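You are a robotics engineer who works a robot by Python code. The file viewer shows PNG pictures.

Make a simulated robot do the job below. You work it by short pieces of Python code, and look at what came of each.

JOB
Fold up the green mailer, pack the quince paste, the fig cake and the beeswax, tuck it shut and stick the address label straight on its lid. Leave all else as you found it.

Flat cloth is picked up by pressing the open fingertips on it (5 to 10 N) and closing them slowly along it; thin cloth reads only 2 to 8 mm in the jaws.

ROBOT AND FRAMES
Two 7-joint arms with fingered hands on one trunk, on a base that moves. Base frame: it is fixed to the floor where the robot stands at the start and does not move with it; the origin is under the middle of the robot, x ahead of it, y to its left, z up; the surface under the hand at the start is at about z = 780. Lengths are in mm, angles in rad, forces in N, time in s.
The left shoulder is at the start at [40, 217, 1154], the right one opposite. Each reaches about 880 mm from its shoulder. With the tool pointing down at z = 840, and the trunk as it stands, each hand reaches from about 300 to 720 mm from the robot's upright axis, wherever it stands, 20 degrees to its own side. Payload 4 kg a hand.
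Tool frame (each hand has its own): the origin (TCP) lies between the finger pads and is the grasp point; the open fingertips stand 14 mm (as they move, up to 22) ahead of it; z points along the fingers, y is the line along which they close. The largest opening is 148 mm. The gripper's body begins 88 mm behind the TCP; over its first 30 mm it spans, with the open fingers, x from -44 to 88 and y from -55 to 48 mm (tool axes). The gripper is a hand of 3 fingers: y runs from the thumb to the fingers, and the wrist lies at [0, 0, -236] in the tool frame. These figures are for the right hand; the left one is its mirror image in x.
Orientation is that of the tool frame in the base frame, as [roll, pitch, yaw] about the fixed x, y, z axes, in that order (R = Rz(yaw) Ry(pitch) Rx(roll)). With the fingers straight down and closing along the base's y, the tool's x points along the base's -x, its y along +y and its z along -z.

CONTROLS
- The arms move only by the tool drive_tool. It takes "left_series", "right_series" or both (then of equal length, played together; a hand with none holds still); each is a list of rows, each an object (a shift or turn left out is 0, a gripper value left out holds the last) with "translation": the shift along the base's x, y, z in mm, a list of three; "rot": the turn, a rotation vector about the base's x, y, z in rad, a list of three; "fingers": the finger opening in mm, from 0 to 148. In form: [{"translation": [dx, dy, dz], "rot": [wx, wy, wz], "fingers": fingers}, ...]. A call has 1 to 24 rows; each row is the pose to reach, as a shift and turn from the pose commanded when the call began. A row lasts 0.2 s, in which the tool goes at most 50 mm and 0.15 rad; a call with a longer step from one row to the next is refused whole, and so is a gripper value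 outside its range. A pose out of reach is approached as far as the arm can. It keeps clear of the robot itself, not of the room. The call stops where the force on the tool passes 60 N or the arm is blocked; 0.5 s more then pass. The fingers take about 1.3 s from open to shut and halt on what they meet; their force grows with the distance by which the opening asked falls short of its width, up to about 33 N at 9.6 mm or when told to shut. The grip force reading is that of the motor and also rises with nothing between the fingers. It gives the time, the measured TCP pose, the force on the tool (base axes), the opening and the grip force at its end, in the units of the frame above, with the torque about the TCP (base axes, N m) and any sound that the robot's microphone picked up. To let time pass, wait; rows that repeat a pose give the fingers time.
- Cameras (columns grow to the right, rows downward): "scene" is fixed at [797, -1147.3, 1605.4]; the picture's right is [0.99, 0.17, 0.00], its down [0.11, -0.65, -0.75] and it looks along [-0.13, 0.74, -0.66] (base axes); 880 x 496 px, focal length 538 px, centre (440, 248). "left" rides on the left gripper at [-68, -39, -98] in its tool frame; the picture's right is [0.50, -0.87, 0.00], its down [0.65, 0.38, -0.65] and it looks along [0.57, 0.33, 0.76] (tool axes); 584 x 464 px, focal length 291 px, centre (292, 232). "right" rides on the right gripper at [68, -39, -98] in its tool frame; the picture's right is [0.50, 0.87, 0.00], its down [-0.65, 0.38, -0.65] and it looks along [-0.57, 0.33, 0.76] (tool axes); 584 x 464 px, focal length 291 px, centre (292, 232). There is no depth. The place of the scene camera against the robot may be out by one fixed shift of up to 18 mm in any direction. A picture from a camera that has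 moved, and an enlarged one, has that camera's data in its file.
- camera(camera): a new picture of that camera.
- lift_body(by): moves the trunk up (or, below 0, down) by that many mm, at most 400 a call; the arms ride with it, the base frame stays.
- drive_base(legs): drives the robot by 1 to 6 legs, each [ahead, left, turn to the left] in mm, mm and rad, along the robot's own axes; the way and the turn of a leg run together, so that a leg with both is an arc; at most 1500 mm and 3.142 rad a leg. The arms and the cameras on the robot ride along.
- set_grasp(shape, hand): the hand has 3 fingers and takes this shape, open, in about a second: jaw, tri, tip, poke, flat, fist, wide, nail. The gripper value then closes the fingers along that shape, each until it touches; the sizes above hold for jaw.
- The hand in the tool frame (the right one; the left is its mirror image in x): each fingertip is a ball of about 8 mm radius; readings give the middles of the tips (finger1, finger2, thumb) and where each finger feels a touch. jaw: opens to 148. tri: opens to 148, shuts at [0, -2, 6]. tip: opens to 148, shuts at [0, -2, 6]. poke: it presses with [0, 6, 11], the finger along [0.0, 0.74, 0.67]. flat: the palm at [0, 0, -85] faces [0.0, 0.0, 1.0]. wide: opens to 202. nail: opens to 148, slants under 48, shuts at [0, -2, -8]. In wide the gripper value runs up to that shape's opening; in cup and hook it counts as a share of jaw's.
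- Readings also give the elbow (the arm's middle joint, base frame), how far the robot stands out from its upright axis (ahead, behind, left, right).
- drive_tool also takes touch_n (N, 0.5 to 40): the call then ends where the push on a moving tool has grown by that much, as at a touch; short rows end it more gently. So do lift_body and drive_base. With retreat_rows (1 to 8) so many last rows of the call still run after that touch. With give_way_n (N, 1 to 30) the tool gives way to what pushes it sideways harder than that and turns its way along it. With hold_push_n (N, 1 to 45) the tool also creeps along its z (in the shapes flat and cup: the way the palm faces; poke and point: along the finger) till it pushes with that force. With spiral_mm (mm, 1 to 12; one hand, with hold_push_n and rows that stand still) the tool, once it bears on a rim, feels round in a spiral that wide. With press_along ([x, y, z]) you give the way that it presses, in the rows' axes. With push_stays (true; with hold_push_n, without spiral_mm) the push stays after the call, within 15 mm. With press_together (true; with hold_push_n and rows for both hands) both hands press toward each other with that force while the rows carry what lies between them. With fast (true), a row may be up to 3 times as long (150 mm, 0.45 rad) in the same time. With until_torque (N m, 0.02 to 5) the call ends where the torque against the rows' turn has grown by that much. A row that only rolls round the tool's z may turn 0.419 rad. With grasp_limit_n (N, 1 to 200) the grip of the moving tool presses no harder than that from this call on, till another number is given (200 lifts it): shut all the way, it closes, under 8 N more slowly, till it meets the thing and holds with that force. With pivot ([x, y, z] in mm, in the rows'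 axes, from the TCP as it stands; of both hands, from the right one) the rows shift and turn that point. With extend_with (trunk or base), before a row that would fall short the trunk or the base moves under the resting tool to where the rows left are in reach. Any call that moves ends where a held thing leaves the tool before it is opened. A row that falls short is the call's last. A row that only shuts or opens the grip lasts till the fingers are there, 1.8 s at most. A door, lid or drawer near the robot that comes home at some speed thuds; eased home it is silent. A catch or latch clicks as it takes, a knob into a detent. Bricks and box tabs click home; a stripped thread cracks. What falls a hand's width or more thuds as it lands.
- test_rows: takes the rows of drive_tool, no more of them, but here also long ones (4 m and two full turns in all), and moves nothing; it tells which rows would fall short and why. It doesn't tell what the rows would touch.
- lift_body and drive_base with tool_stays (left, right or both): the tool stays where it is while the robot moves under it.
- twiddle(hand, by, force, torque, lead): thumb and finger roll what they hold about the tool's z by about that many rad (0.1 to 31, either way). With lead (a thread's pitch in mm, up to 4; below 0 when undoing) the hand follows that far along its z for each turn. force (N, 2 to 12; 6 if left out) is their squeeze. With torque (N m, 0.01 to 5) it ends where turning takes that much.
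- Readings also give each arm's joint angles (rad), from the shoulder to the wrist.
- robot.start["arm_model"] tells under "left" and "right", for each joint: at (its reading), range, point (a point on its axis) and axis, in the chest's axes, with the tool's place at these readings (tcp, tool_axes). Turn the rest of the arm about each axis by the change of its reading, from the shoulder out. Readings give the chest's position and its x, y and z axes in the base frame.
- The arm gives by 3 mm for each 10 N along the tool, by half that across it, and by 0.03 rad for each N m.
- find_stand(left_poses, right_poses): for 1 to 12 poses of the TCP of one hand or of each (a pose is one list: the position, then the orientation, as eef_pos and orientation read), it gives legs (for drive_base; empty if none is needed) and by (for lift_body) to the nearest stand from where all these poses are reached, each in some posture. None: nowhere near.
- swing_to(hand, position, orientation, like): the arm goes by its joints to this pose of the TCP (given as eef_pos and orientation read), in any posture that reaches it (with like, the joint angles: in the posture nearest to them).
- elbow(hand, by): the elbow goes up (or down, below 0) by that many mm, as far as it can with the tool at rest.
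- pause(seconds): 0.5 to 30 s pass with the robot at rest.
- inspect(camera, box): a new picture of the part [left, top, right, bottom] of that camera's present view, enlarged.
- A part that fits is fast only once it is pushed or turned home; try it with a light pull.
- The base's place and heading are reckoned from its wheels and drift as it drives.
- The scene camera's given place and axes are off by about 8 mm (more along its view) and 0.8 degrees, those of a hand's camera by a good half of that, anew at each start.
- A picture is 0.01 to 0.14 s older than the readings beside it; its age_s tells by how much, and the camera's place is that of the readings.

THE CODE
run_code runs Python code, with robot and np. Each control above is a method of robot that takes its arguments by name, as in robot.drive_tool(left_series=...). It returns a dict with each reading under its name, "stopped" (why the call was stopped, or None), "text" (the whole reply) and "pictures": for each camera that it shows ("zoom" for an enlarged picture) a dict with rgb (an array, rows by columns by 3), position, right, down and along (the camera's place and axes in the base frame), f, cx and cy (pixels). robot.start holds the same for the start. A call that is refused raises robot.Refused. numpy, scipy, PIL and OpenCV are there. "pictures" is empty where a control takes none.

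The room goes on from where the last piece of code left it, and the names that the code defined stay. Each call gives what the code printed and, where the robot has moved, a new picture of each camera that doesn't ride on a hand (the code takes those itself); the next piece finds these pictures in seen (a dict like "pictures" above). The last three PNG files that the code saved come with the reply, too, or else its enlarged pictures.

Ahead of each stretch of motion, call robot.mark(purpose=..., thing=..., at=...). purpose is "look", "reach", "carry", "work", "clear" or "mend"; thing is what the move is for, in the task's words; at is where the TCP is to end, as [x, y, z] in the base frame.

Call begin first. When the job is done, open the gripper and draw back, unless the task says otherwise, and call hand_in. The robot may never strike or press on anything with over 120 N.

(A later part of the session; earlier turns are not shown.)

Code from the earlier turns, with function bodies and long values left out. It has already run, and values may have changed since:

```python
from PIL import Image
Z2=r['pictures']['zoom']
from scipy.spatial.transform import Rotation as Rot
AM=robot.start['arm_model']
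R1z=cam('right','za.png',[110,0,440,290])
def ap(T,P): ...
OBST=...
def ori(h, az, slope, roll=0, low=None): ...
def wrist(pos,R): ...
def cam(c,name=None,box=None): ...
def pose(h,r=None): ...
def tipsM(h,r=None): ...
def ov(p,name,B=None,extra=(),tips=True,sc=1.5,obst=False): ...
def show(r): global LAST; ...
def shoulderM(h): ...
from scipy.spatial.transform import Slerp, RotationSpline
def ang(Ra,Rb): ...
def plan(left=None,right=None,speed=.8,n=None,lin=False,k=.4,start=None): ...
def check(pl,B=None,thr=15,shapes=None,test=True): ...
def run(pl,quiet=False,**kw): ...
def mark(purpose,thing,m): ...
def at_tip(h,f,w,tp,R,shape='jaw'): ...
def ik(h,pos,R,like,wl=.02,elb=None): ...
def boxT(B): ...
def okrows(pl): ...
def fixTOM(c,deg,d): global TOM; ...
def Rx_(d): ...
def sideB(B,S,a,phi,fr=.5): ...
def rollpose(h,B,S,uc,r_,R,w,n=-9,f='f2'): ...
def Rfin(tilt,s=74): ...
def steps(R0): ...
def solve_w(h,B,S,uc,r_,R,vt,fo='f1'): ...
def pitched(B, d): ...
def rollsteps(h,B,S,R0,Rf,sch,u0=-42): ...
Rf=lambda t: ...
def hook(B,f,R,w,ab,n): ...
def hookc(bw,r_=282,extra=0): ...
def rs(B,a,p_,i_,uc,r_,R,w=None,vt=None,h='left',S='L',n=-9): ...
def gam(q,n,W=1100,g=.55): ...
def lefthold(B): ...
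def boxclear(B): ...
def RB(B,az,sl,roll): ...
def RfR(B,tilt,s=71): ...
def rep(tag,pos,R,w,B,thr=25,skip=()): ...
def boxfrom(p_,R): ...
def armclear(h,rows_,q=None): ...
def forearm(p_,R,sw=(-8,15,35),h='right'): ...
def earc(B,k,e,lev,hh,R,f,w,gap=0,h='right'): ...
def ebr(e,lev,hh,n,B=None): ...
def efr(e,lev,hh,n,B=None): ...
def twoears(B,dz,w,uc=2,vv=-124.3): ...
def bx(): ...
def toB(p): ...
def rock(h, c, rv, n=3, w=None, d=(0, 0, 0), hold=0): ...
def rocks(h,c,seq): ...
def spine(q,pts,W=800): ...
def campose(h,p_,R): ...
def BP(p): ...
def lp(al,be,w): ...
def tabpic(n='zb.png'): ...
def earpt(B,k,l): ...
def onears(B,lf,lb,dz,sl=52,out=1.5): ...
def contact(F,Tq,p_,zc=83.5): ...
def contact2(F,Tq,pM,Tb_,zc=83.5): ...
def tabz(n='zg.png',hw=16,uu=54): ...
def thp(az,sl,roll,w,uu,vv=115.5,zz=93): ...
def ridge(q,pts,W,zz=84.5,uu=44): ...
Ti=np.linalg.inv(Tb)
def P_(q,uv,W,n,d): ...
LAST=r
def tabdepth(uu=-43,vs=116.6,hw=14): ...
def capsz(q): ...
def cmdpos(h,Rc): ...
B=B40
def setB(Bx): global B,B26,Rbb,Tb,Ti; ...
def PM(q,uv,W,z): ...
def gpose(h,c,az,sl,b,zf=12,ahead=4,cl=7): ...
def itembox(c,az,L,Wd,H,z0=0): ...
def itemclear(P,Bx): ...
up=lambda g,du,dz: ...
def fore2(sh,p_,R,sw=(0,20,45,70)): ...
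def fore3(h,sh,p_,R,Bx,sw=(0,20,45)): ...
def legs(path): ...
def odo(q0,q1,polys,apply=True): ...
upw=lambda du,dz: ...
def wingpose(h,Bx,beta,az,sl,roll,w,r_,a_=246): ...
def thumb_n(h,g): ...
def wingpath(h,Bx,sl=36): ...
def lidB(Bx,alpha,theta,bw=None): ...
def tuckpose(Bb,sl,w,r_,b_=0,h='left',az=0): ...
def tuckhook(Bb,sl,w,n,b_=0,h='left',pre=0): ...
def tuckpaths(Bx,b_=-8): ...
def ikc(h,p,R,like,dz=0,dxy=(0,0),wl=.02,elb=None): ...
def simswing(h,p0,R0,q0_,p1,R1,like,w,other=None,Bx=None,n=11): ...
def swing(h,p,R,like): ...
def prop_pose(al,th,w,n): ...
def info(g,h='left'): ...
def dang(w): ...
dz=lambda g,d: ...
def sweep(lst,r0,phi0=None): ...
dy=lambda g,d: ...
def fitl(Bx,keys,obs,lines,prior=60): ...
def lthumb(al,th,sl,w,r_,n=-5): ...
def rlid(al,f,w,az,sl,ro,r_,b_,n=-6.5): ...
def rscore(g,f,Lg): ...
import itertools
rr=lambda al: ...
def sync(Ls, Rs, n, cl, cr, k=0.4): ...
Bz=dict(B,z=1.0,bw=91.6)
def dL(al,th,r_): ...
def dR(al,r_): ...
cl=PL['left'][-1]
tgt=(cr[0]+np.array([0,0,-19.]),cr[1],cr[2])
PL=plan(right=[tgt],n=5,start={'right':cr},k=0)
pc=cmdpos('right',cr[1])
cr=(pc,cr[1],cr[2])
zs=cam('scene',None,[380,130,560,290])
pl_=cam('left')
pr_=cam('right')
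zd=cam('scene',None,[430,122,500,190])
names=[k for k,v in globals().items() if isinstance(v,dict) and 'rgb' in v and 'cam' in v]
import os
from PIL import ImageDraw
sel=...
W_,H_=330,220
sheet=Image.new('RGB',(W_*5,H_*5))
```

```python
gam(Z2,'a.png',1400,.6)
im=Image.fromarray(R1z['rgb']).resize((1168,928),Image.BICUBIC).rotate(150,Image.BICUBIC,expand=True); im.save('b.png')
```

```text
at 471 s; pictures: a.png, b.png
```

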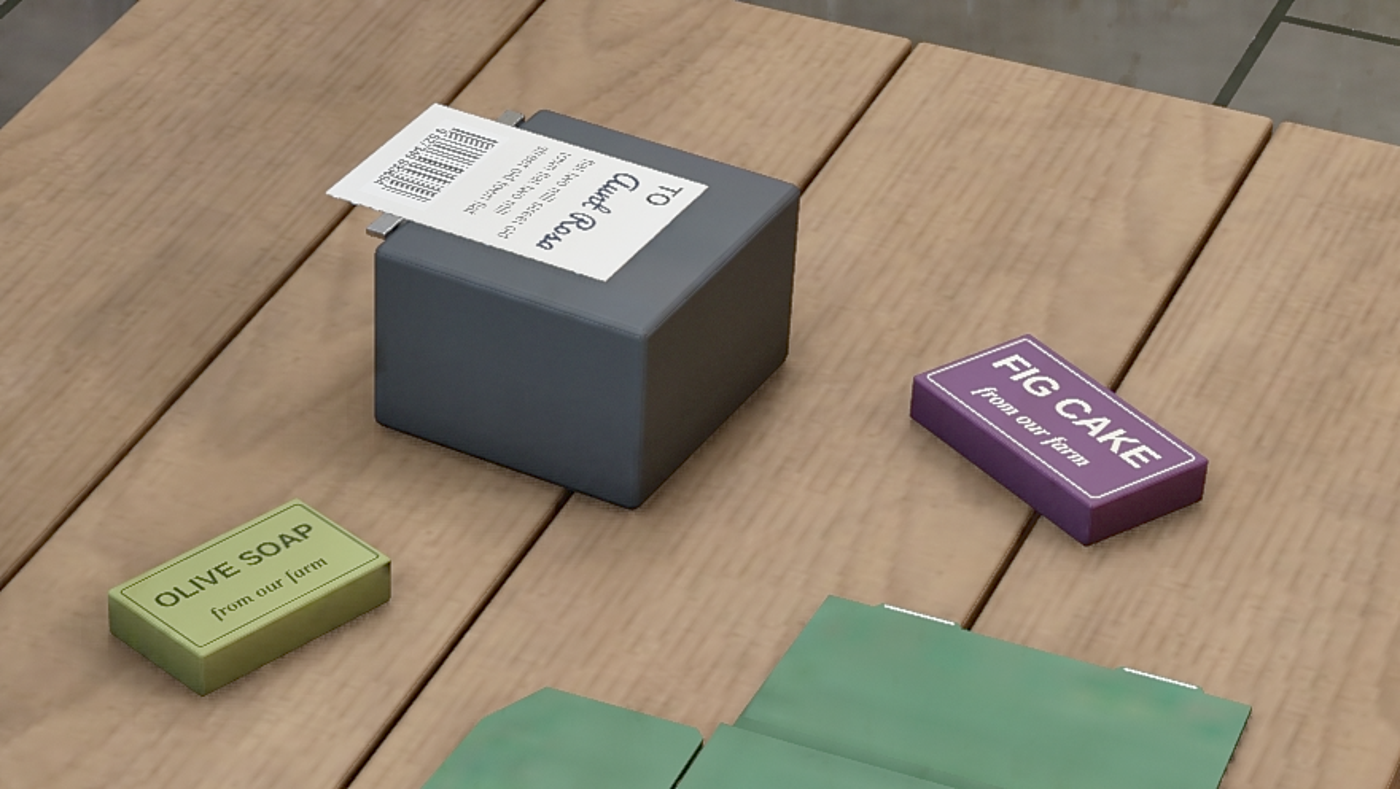

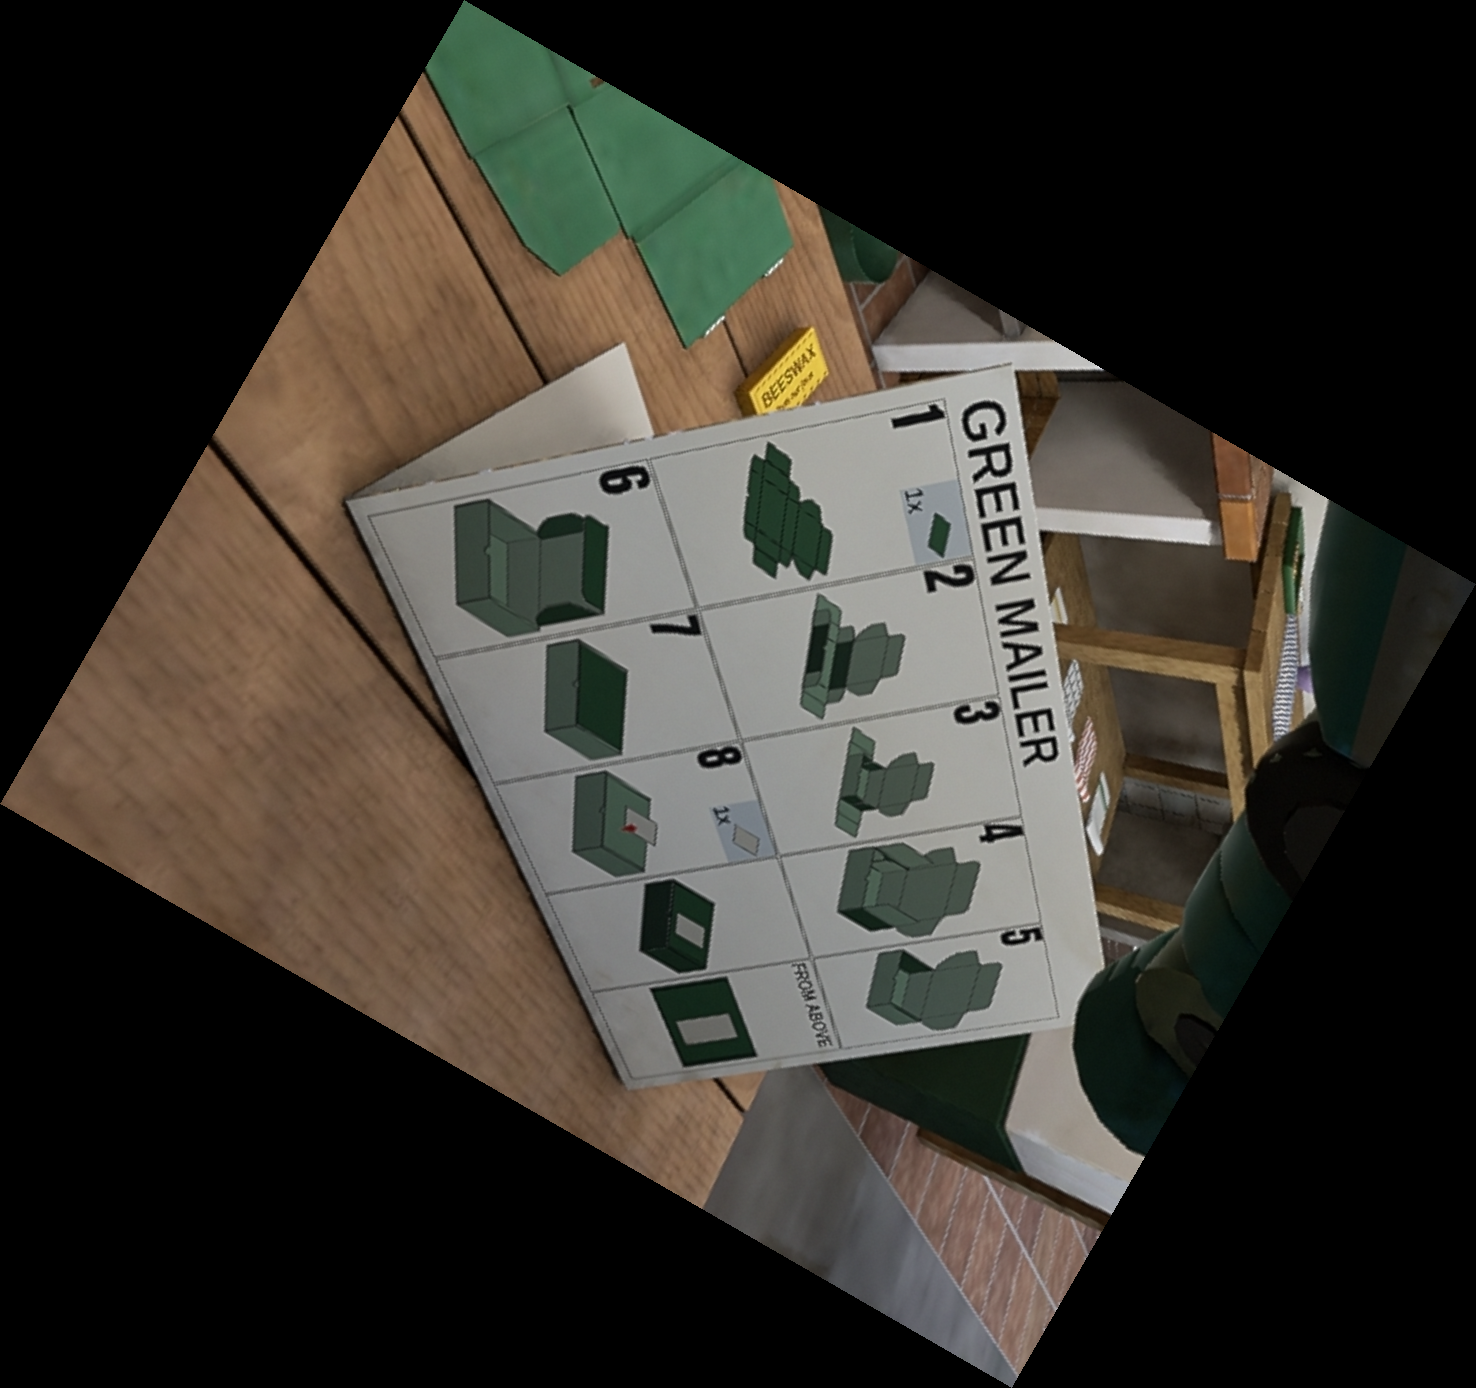

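```python
for k in ('quince','fig'): OBST.pop(k,None)
lab=np.array([PM(Z2,uv,1400,76) for uv in [(326,192),(437,103),(709,187),(607,281)]]); print(lab.round(1))
print([PM(Z2,uv,1400,0).round(1) for uv in [(376,422),(637,510),(789,357)]],[PM(Z2,uv,1400,74).round(1) for uv in [(376,250),(645,338),(801,187),(542,108),(366,230),(513,108)]])
ax=(lab[2]+lab[3]-lab[0]-lab[1])/2; azl=np.degrees(np.arctan2(ax[1],ax[0])); print(azl,np.linalg.norm(ax),np.linalg.norm(lab[1]-lab[0]))
pin=(lab[0]+lab[1])/2+ax/np.linalg.norm(ax)*11
ql=np.array(LAST['left_joint angles']); print(np.array(AM['left']['range']).round(2).tolist())
for az,sl in itertools.product([-7,-17,-27],[0,8,15]):
    R=ori('left',az,sl,0); p=pin-R@np.array([0,-2,6]); p2=p-R[:,2]*45
    PLt=plan(left=[(np.array([-300,290,150.]),Slerp([0,1],Rot.from_matrix([cl[1],R]))(.6).as_matrix(),44),(p2,R,44),(p,R,44)],start={'left':cl},speed=.9)
    q_,e=ik('left',p2,R,ql)
    print(az,sl,round(np.linalg.norm(wrist(p,R)-shoulderM('left'))),round(np.linalg.norm(wrist(p2,R)-shoulderM('left'))),q_.round(2),round(e,1),okrows(PLt))
```

```text
[[-292.6  345.8   76. ]
 [-283.5  421.6   76. ]
 [-170.   407.6   76. ]
 [-178.4  332.6   76. ]]
[array([-262.7,  324. ,    0. ]), array([-155.3,  312. ,    0. ]), array([-142.3,  429.2,    0. ])] [array([-261. ,  320.2,   74. ]), array([-153.6,  307. ,   74. ]), array([-141.3,  425. ,   74. ]), array([-248.3,  438.1,   74. ]), array([-270. ,  331.1,   74. ]), array([-258. ,  433.5,   74. ])]
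-6.810837518287718 114.65730328315897 76.37893787704547
[[-1.15, 2.97], [-0.4, 2.57], [-2.57, 2.57], [0.03, 2.51], [-2.86, 2.86], [-2.86, 2.86], [-3.0, 3.0]]
-7 0 278 258 [ 1.   1.4 -2.2  2.5 -0.7 -1.8 -0.5] 2.4 (False, 'left hand would fall short: row 3, 4, 5, 6, 7, 8, 9, 10, 11 (row 3: joint 4 at its end (1 is at the shoulder); short by 16.0 mm and 0.052 rad; another posture of the arm reaches the last pose; with ex')
-7 8 256 229 [ 0.5  1.6 -1.6  2.5 -0.7 -1.5 -0.6] 6.9 (False, 'left hand would fall short: row 3, 4, 5, 6, 7, 8, 9, 10, 11 (row 3: joint 4 at its end (1 is at the shoulder); short by 15.0 mm and 0.035 rad; the last pose is in reach with the trunk moved by 50.0 mm')
-7 15 241 210 [ 0.3  1.7 -1.3  2.5 -0.7 -1.2 -0.6] 10.2 (False, 'left hand would fall short: row 3, 4, 5, 6, 7, 8, 9, 10 (row 3: joint 4 at its end (1 is at the shoulder); short by 19.0 mm and 0.052 rad; the last pose is in reach with the trunk moved by 50.0 mm; wi')
-17 0 302 288 [ 1.4  1.6 -2.5  2.5 -1.  -1.3 -0.5] 0.0 (False, 'left hand would fall short: row 3, 4, 5, 6, 7, 8, 9, 10, 11 (row 3: joint 4 at its end (1 is at the shoulder); short by 18.0 mm and 0.052 rad; another posture of the arm reaches the last pose; with ex')
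-17 8 281 262 [ 1.4  1.8 -2.3  2.5 -0.9 -1.  -0.7] 1.9 (False, 'left hand would fall short: row 3, 4, 5, 6, 7, 8, 9, 10, 11 (row 3: joint 4 at its end (1 is at the shoulder); short by 16.0 mm and 0.035 rad; another posture of the arm reaches the last pose; with ex')
-17 15 267 244 [ 1.9  2.  -2.5  2.5 -0.4 -0.5 -1.4] 4.7 (False, 'left hand would fall short: row 3, 4, 5, 6, 7, 8, 9, 10, 11 (row 3: joint 4 at its end (1 is at the shoulder); short by 11.0 mm and 0.017 rad; the last pose is in reach with the trunk moved by 50.0 mm')
-27 0 331 324 [ 1.2  1.7 -2.2  2.3 -1.3 -1.  -0.3] 0.0 (False, 'left hand would fall short: row 3, 4, 5, 6, 7, 8, 9, 10, 11, 12 (row 3: joint 4 at its end (1 is at the shoulder); short by 9.0 mm and 0.035 rad; another posture of the arm reaches the last pose; with')
-27 8 312 301 [ 1.4  1.9 -2.2  2.4 -1.2 -0.6 -0.5] 0.0 (False, 'left hand would fall short: row 3, 4, 5, 6, 7, 8, 9, 10, 11 (row 3: joint 4 at its end (1 is at the shoulder); short by 16.0 mm and 0.035 rad; another posture of the arm reaches the last pose; with ex')
-27 15 299 285 [ 2.   2.1 -2.4  2.5  0.4 -0.3 -2.3] 0.0 (False, 'left hand would fall short: row 3, 4, 5, 6, 7, 8, 9, 10, 11 (row 3: joint 4 at its end (1 is at the shoulder); short by 11.0 mm and 0.017 rad; another posture of the arm reaches the last pose; with ex')
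at 471 s; pictures: scene
```

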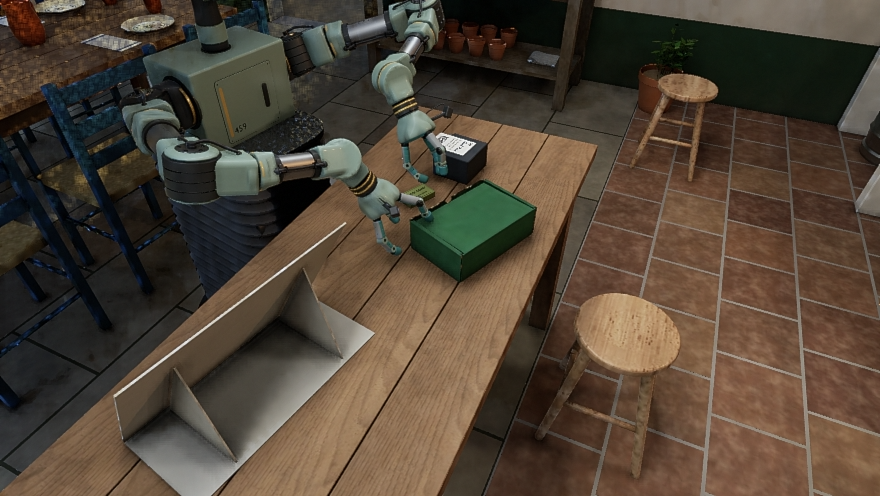

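```python
def lpath(az,sl):
    R=ori('left',az,sl,0); p=pin-R@np.array([0,-2,6]); p2=p-R[:,2]*45
    return plan(left=[(np.array([-305,290,135.]),Slerp([0,1],Rot.from_matrix([cl[1],R]))(.65).as_matrix(),44),(p2,R,44),(p,R,44)],start={'left':cl},speed=.9)
for dzz,az,sl in itertools.product([80,120,160],[-12,-25],[0,10]):
    PLt=lpath(az,sl); q_=ql.copy(); o=[]
    q_,e,el=ikc('left',cl[0],cl[1],q_,dz=dzz)
    for p,R,w in PLt['left']:
        q_,e,el=ikc('left',p,R,q_,dz=dzz); o.append((np.linalg.norm(wrist(p,R)-shoulderM('left')-[0,0,dzz]),e,*q_,*el))
    o=np.array(o); print(dzz,az,sl,'dmin',o[:,0].min().round(),'err',o[:,1].max().round(1),'q4max',o[:,5].max().round(2),'q6',np.abs(o[:,7]).max().round(2),'qend',o[-1,2:9].round(2).tolist(),'el',o[-1,9:].round())
qr=np.array(LAST['right_joint angles'])
for dzz in (80,120,160):
    for nm,tp,az,sl in [('lid',(-57,-91,85),58,58),('ridge',(-30,-121,89),70,58),('pin',(45,-19,86),58,58),('pin',(45,-19,86),58,48),('pin',(45,-19,86),45,50)]:
        R=ori('right',B['yaw']+az,sl,10); p=at_tip('right','th',100,BP(tp),R); q_,e,el=ikc('right',p,R,qr,dz=dzz)
        print(dzz,nm,az,sl,round(np.linalg.norm(wrist(p,R)-shoulderM('right')-[0,0,dzz])),round(e,1),q_.round(2).tolist())
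```

```text
80 -12 0 dmin 213.0 err 10.9 q4max 2.49 q6 1.68 qend [-0.58, 0.84, -0.06, 2.21, -1.06, -0.55, -1.14] el [-738.  588.  135.]
80 -12 10 dmin 208.0 err 12.2 q4max 2.49 q6 1.66 qend [-0.57, 1.08, -0.15, 2.33, -0.61, -0.79, -1.27] el [-692.  630.  193.]
80 -25 0 dmin 225.0 err 8.8 q4max 2.49 q6 1.51 qend [-0.61, 1.13, -0.16, 2.1, -1.52, -0.62, -0.46] el [-687.  638.  208.]
80 -25 10 dmin 220.0 err 9.4 q4max 2.49 q6 1.5 qend [-0.3, 1.48, -0.66, 2.21, -1.05, -0.88, -0.56] el [-608.  659.  300.]
120 -12 0 dmin 240.0 err 6.3 q4max 2.49 q6 1.65 qend [-0.51, 0.9, -0.26, 2.09, -1.25, -0.7, -0.85] el [-715.  595.  179.]
120 -12 10 dmin 232.0 err 7.9 q4max 2.49 q6 1.63 qend [-0.53, 1.01, -0.24, 2.22, -0.78, -0.73, -1.19] el [-699.  616.  208.]
120 -25 0 dmin 248.0 err 4.8 q4max 2.49 q6 1.5 qend [-0.16, 1.28, -0.85, 1.98, -1.37, -1.02, -0.3] el [-619.  642.  270.]
120 -25 10 dmin 242.0 err 5.6 q4max 2.49 q6 1.49 qend [-0.18, 1.38, -0.8, 2.1, -1.15, -0.86, -0.52] el [-612.  652.  304.]
160 -12 0 dmin 268.0 err 1.1 q4max 2.49 q6 1.78 qend [0.61, 1.16, -1.9, 1.95, -0.79, -1.68, -0.25] el [-532.  608.  291.]
160 -12 10 dmin 259.0 err 2.8 q4max 2.49 q6 1.64 qend [0.16, 1.25, -1.26, 2.09, -0.81, -1.25, -0.62] el [-587.  631.  297.]
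160 -25 0 dmin 275.0 err 0.0 q4max 2.49 q6 1.66 qend [0.87, 1.2, -2.21, 1.84, -1.02, -1.58, -0.06] el [-514.  612.  322.]
160 -25 10 dmin 269.0 err 0.9 q4max 2.49 q6 1.46 qend [0.81, 1.32, -2.02, 1.98, -1.05, -1.21, -0.3] el [-543.  633.  346.]
80 lid 58 58 473 0.0 [1.58, 0.39, -1.9, 1.7, -2.23, 0.91, 0.65]
80 ridge 70 58 506 0.0 [1.55, 0.48, -1.85, 1.55, -1.84, 0.84, 0.03]
80 pin 58 58 595 0.0 [1.49, 0.11, -1.77, 0.99, -1.84, 0.93, 0.05]
80 pin 58 48 578 0.0 [1.44, 0.19, -1.78, 1.12, -1.95, 0.67, 0.27]
80 pin 45 50 568 0.0 [1.48, 0.13, -1.84, 1.19, -2.27, 0.82, 0.75]
120 lid 58 58 483 0.0 [1.49, 0.38, -1.91, 1.66, -2.3, 0.88, 0.67]
120 ridge 70 58 515 0.0 [1.49, 0.47, -1.87, 1.5, -1.87, 0.78, 0.04]
120 pin 58 58 603 0.0 [1.41, 0.08, -1.77, 0.93, -1.84, 0.87, 0.03]
120 pin 58 48 588 0.0 [1.36, 0.16, -1.79, 1.05, -1.94, 0.61, 0.24]
120 pin 45 50 578 0.0 [1.4, 0.11, -1.84, 1.13, -2.31, 0.77, 0.76]
160 lid 58 58 496 0.0 [1.41, 0.36, -1.91, 1.59, -2.35, 0.83, 0.68]
160 ridge 70 58 526 0.0 [1.41, 0.44, -1.89, 1.44, -1.88, 0.71, 0.04]
160 pin 58 58 613 0.0 [1.33, 0.05, -1.76, 0.83, -1.83, 0.82, -0.02]
160 pin 58 48 601 0.0 [1.28, 0.12, -1.78, 0.95, -1.91, 0.56, 0.17]
160 pin 45 50 590 0.0 [1.32, 0.08, -1.84, 1.03, -2.32, 0.7, 0.75]
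at 471 s; pictures: none, as the robot has not moved
```

```python
mark('reach','address label',pose('left')[0])
r=robot.lift_body(by=150,tool_stays='both'); show(r); bx()
print(shoulderM('left'),shoulderM('right'))
zs=cam('scene',None,[380,110,560,290]); scz=1000/zs['rgb'].shape[1]; ov(zs,'a.png',lidB(Bz,-1,88),sc=scz)
```

```text
t 474.3 stopped: None
  left [-184.6  163.2  121.2] F [ 0.1  0.8 -0.6] w 41.9 g 0.1 q [1.6, 0.71, -2.01, 2.11, 1.02, -1.28, -1.22] elb [-345.  471.  422.]
  right [-182.8    5.2   58.4] F [-0.4 -1.6  3.5] w 98.5 g 0.0 q [1.45, 0.38, -1.93, 1.64, -2.33, 0.81, 0.67] elb [-422. -288.  368.]
   ['right_touch: [-, -, [0.6, -55.0, 11.6]]']
left tcp [-149.4, 13.3, 121.2] {'f1': [-159.2, 37.4, 107.9], 'f2': [-158.1, -10.9, 107.6], 'th': [-123.0, 14.9, 134.3]}
right tcp [-89.9, -133.1, 58.4] {'f1': [-65.1, -179.5, 33.5], 'f2': [-144.2, -117.7, 41.3], 'th': [-55.8, -93.1, 83.6]}
[-672.2  301.4  423.2] [-742.6 -126.   423.4]
at 474 s; pictures: scene, a.png
```

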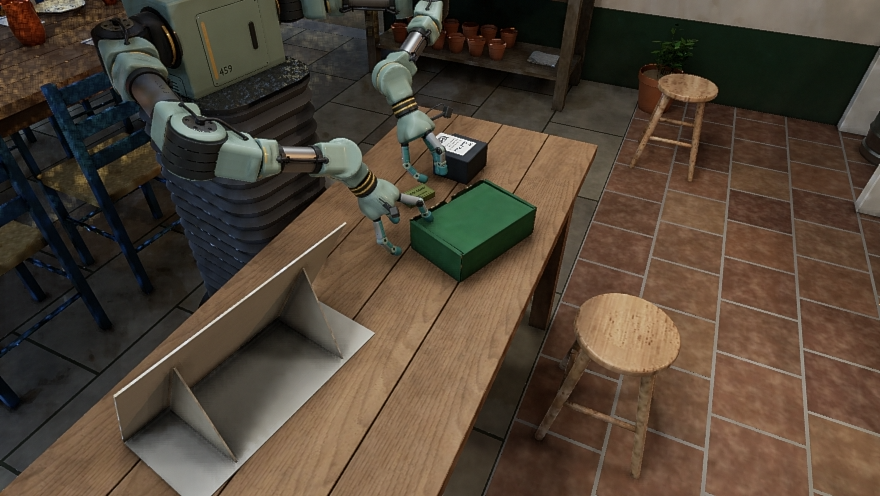

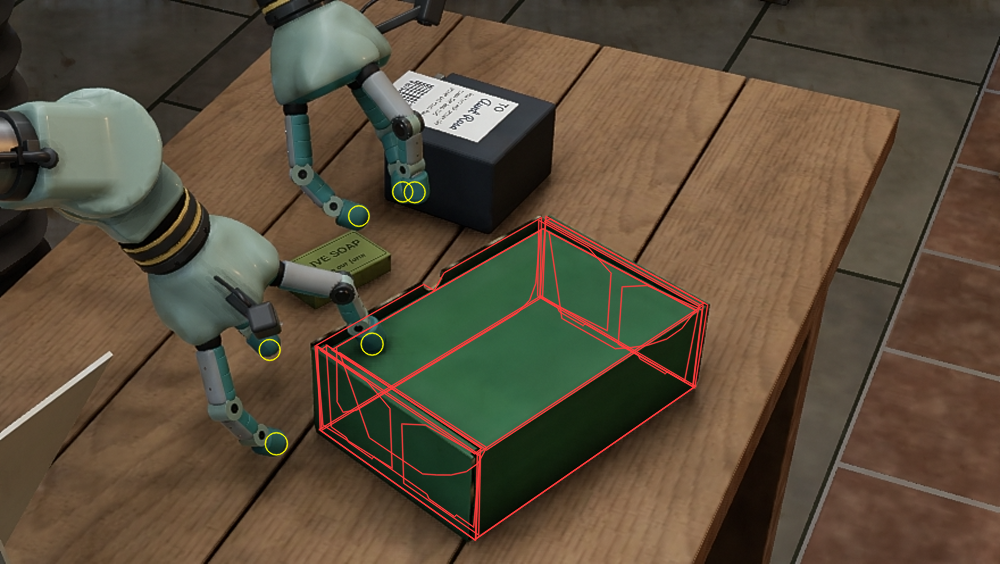

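```python
cl=(cmdpos('left',cl[1]),cl[1],cl[2]); cr=(cmdpos('right',cr[1]),cr[1],cr[2])
print(cl[0],pose('left')[0],np.degrees(ang(cl[1],pose('left')[1])),cr[0],pose('right')[0],np.degrees(ang(cr[1],pose('right')[1])))
Bc=lidB(Bz,-1,88)
for az in (-13,-18):
    Rp=ori('left',az,2,0); pp=pin-Rp@np.array([0,-2,6]); p2=pp-Rp[:,2]*48+[0,0,-3]
    PL=plan(left=[(np.array([-255,215,122.]),ori('left',-22,24,0),42),(np.array([-322,300,100.]),ori('left',az-3,7,0),40),(p2,Rp,40)],start={'left':cl},speed=.75)
    check(PL,Bc,thr=30)
    print(okrows(plan(left=[(np.array([-255,215,122.]),ori('left',-22,24,0),42),(np.array([-322,300,100.]),ori('left',az-3,7,0),40),(p2,Rp,40),(pp,Rp,40)],start={'left':cl},speed=.75)))
    o,q_=armclear('left',PL['left']); print(q_.round(2),o[-1])
```

```text
[-183.3  163.1  121.6] [-184.6  163.2  121.2] 0.21543879444041777 [-183.5    6.9   58.3] [-182.8    5.2   58.4] 0.7236558777153468
rows 11
left reach max 389 [((13, 8), ('f1tip', 'disp')), ((19, 7), ('f1', 'disp')), ((28, 9), ('f2tip', 'disp'))]
every row is in reach
(True, 'every row is in reach')
[ 0.7  1.2 -2.2  2.1 -0.8 -1.9 -0.2] (663, 0, np.float64(0.0), [-532.0, 617.0, 301.0])
rows 11
left reach max 400 [((11, 8), ('f1tip', 'disp')), ((17, 7), ('f1', 'disp')), ((29, 9), ('f2tip', 'disp'))]
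every row is in reach
(True, 'every row is in reach')
[ 0.8  1.3 -2.2  2.  -0.9 -1.8 -0.1] (684, 0, np.float64(0.0), [-534.0, 623.0, 315.0])
at 474 s; pictures: scene
```

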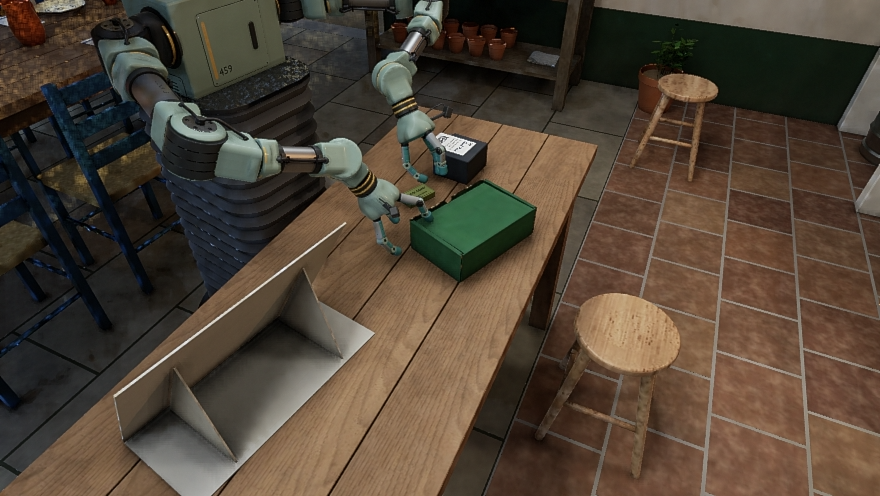

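```python
az=-13; Rp=ori('left',az,2,0); pp=pin-Rp@np.array([0,-2,6]); p2=pp-Rp[:,2]*48+[0,0,-3]
PL=plan(left=[(np.array([-258,213,124.]),ori('left',-22,24,0),42),(np.array([-331,298,103.]),ori('left',az-3,7,0),40),(p2,Rp,40)],start={'left':cl},speed=.7)
print(okrows(PL))
mark('reach','address label',p2)
r=run(PL); cl=PL['left'][-1]
LAB=[list(x) for x in lab]
pl_=cam('left'); ov(pl_,'b.png',None,extra=[LAB],sc=2)
zd=cam('scene',None,[400,105,500,190]); ov(zd,'a.png',None,extra=[LAB],sc=1400/zd['rgb'].shape[1])
print(tipsM('left'))
```

```text
(True, 'every row is in reach')
t 477.1 stopped: None
  left [-329.6  393.6   73.8] F [-0.4  0.5 -0.1] w 39.2 g 0.0 q [0.73, 1.23, -2.16, 2.07, -0.76, -1.84, -0.19] elb [-534.  619.  301.]
  right [-183.     5.4   58.6] F [ 0.9 -0.   3.6] w 98.5 g 0.0 q [1.45, 0.38, -1.93, 1.63, -2.32, 0.81, 0.66] elb [-422. -288.  368.]
   ['right_touch: [-, -, [0.7, -55.0, 11.1]]', "left joints allow a turn about the tool's z of: [2.967, -3.316]"]
{'f1': array([-319.3,  416.6,   59.6]), 'f2': array([-329.6,  368.8,   59.6]), 'th': array([-322.1,  392.4,  100.7])}
at 477 s; pictures: scene, b.png, a.png
```

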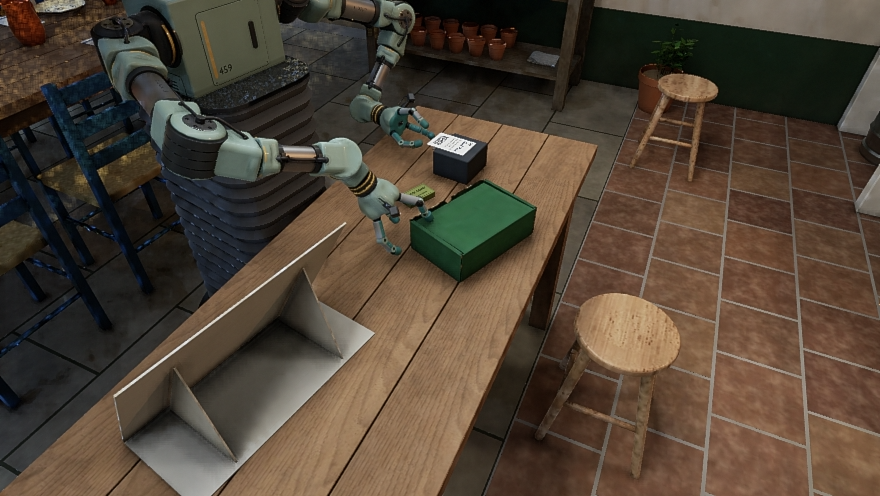

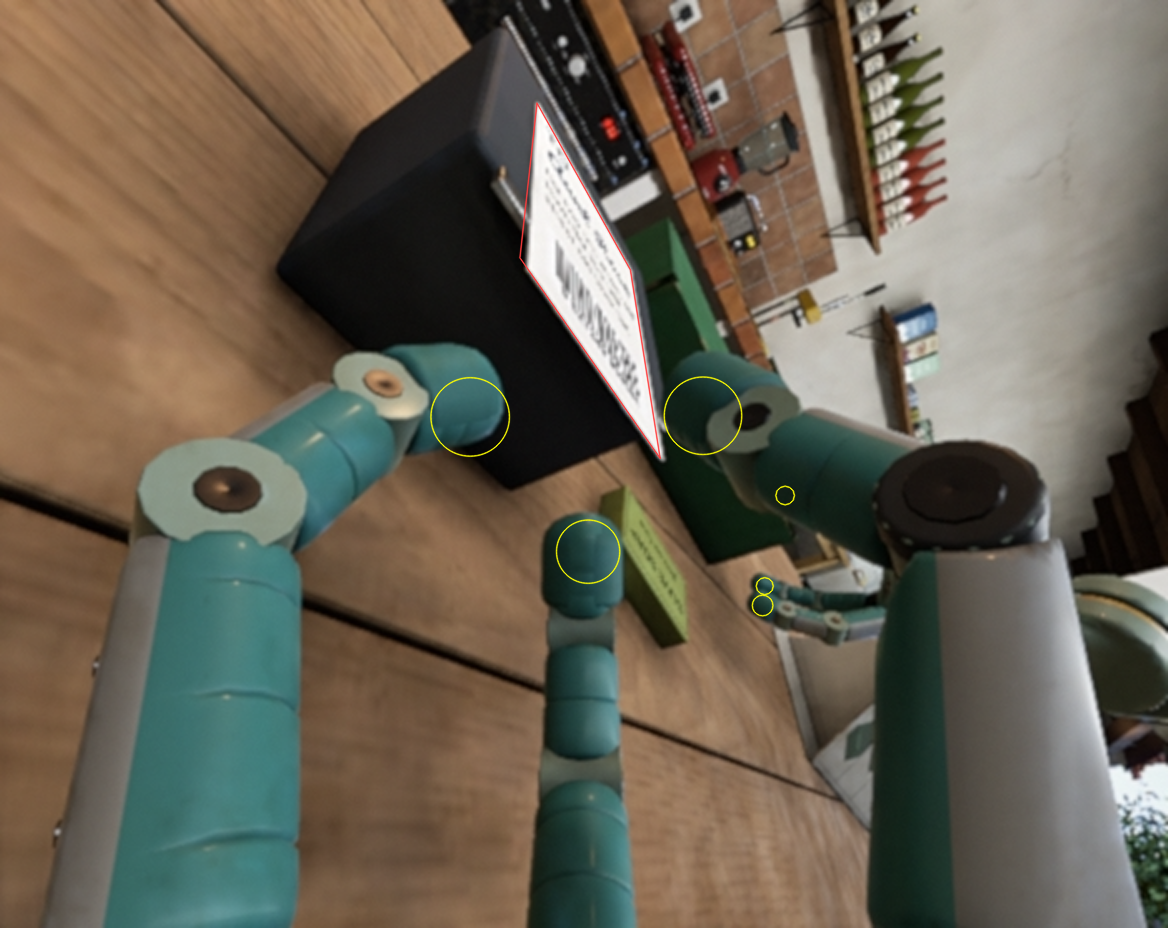

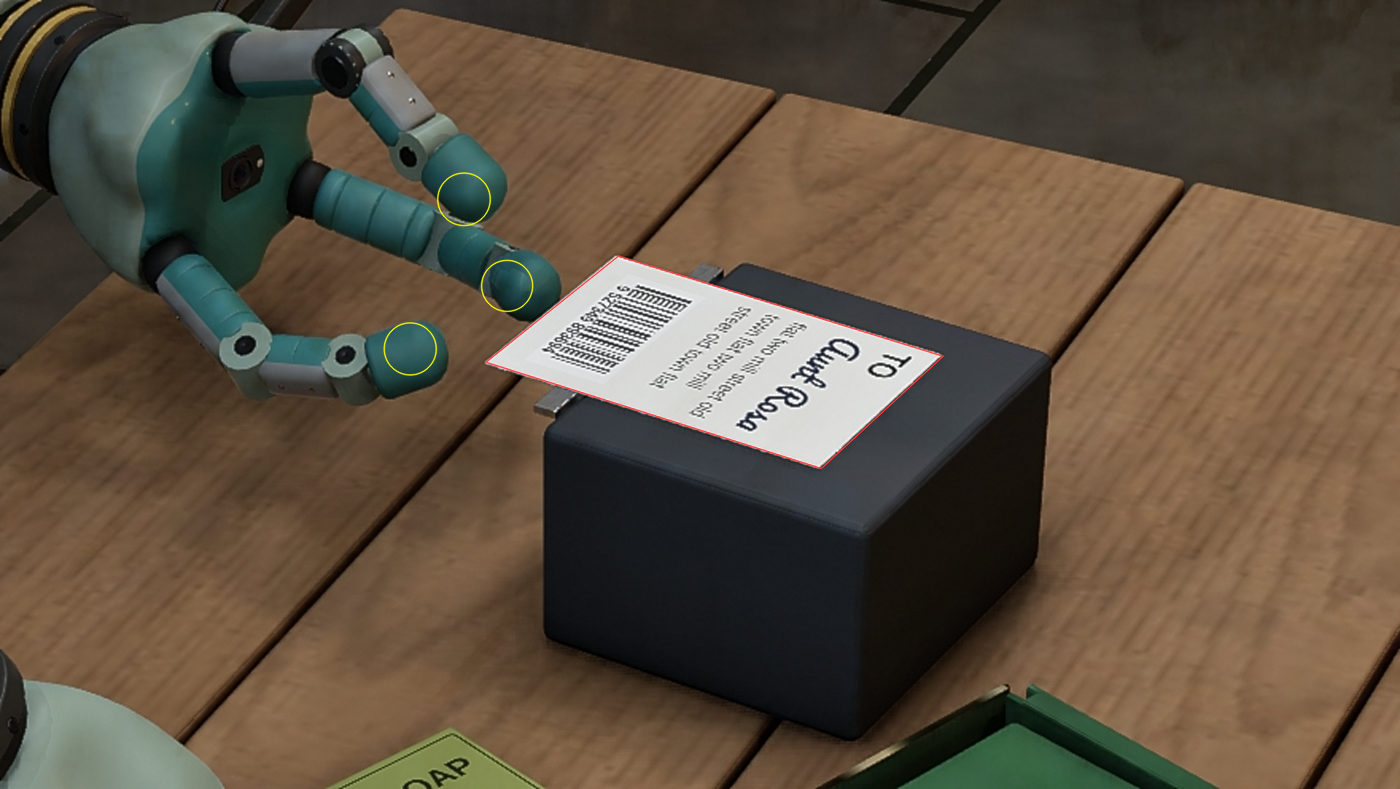

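```python
pp=pin-Rp@np.array([0,-2.6,6]); off=cl[0]-pose('left')[0]; print(off)
PL=plan(left=[(pp+off*.5+[0,0,-1],Rp,34)],n=5,start={'left':cl})
PL['left']+=[(pp+off*.5,Rp,14),(pp+off*.5,Rp,0),(pp+off*.5,Rp,0),(pp+off*.5,Rp,0)]
mark('reach','address label',pp)
r=run(PL,grasp_limit_n=12); cl=PL['left'][-1]
print(r['left_fingertips'],tipsM('left'))
pl_=cam('left'); ov(pl_,'b.png',None,extra=[LAB],sc=2)
zd=cam('scene',None,[400,105,500,190]); ov(zd,'a.png',None,extra=[LAB],sc=1400/zd['rgb'].shape[1],tips=False)
```

```text
[-0.2  0.9 -0.9]
t 479.7 stopped: None
  left [-282.7  384.7   74.5] F [ 2.  -0.1  1.4] w 0.0 g 12.0 q [0.81, 1.19, -2.12, 2.02, -0.73, -1.72, -0.24] elb [-516.  607.  305.]
  right [-183.     5.6   58.7] F [0.  0.3 3.4] w 98.6 g 0.0 q [1.45, 0.38, -1.93, 1.63, -2.32, 0.81, 0.66] elb [-422. -288.  368.]
   ['left_mean force: [0.61, -0.59, 0.78]', 'left_touch: [-, -, [0.2, -3.1, 6.1]]', 'right_mean force: [-0.18, -0.27, 3.07]', 'right_touch: [-, -, [0.8, -55.3, 11.6]]', "left joints allow a turn about the tool's z of: [2.967, -3.316]"]
[[-6.1, 3.6, 5.4], [5.2, 3.6, 7.4], [0.1, -8.4, 5.6]] {'f1': array([-276.2,  389.5,   70.7]), 'f2': array([-276.8,  378. ,   70.6]), 'th': array([-276.9,  383.3,   82.6])}
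at 480 s; pictures: scene, b.png, a.png
```

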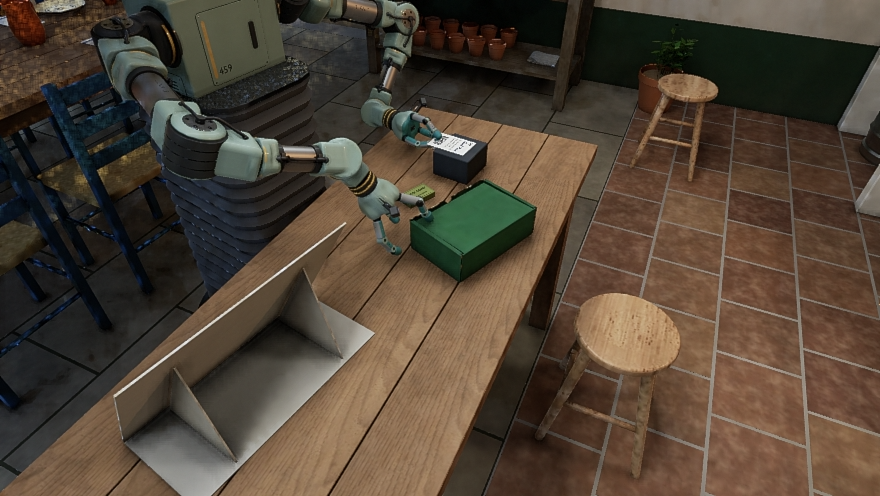

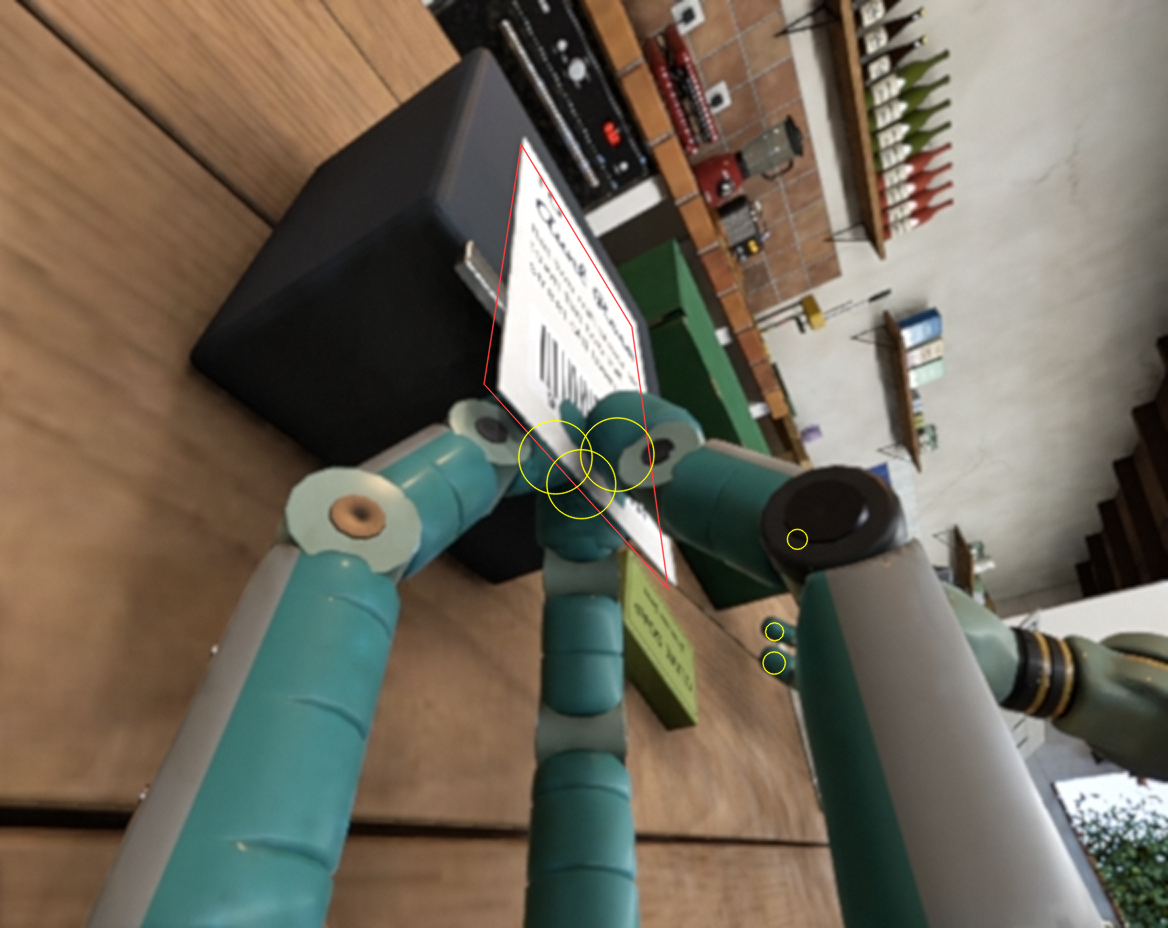

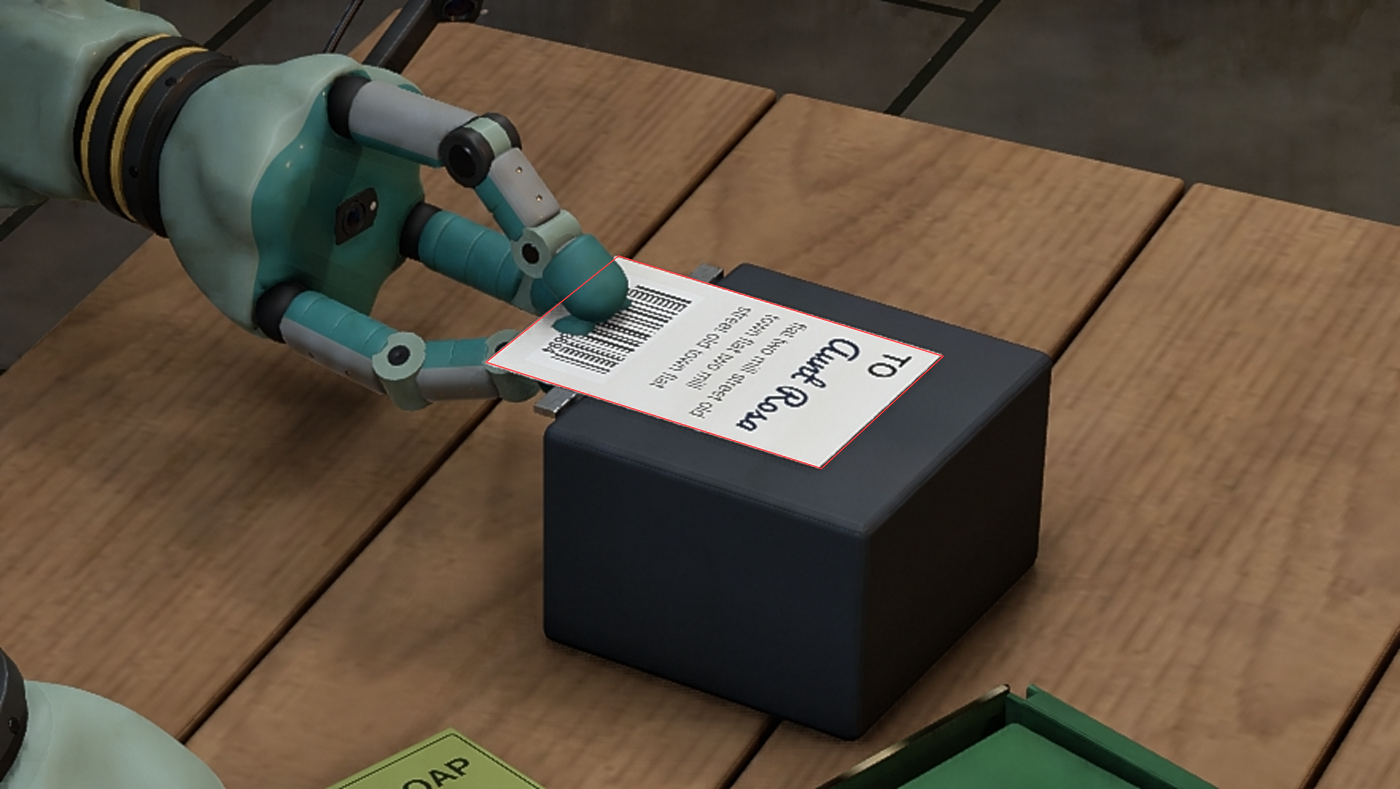

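```python
axl=ax/np.linalg.norm(ax)
tgt=cl[0]-axl*14+[0,0,12]
PL=plan(left=[(tgt,Rp,0)],n=5,start={'left':cl})
mark('carry','address label',tgt)
r=run(PL,touch_n=8); cl=PL['left'][-1] if not r['stopped'] else (cmdpos('left',Rp),Rp,0)
print(r['left_fingertips'],tipsM('left'))
pl_=cam('left'); ov(pl_,'b.png',None,extra=[LAB],sc=2,tips=False)
zd=cam('scene',None,[400,105,500,190]); ov(zd,'a.png',None,extra=[LAB],sc=1400/zd['rgb'].shape[1],tips=False)
```

```text
t 481.3 stopped: None
  left [-297.3  385.5   86.2] F [-0.3 -0.5  0. ] w 0.0 g 12.2 q [0.81, 1.22, -2.15, 2.08, -0.73, -1.75, -0.25] elb [-523.  616.  312.]
  right [-183.2    5.5   58.9] F [-0.1 -1.5  3.5] w 98.9 g 0.1 q [1.44, 0.38, -1.93, 1.63, -2.33, 0.81, 0.66] elb [-422. -288.  368.]
   ['left_touch: [-, -, [0.6, -2.7, 6.0]]', 'right_touch: [-, -, [1.1, -54.2, 10.7]]', "left joints allow a turn about the tool's z of: [2.967, -3.316]"]
[[-6.2, 3.4, 4.8], [5.8, 3.9, 6.0], [0.1, -8.4, 5.6]] {'f1': array([-291.4,  390.5,   82.6]), 'f2': array([-292.9,  378.5,   82. ]), 'th': array([-291.6,  384.1,   94.3])}
at 481 s; pictures: scene, b.png, a.png
```

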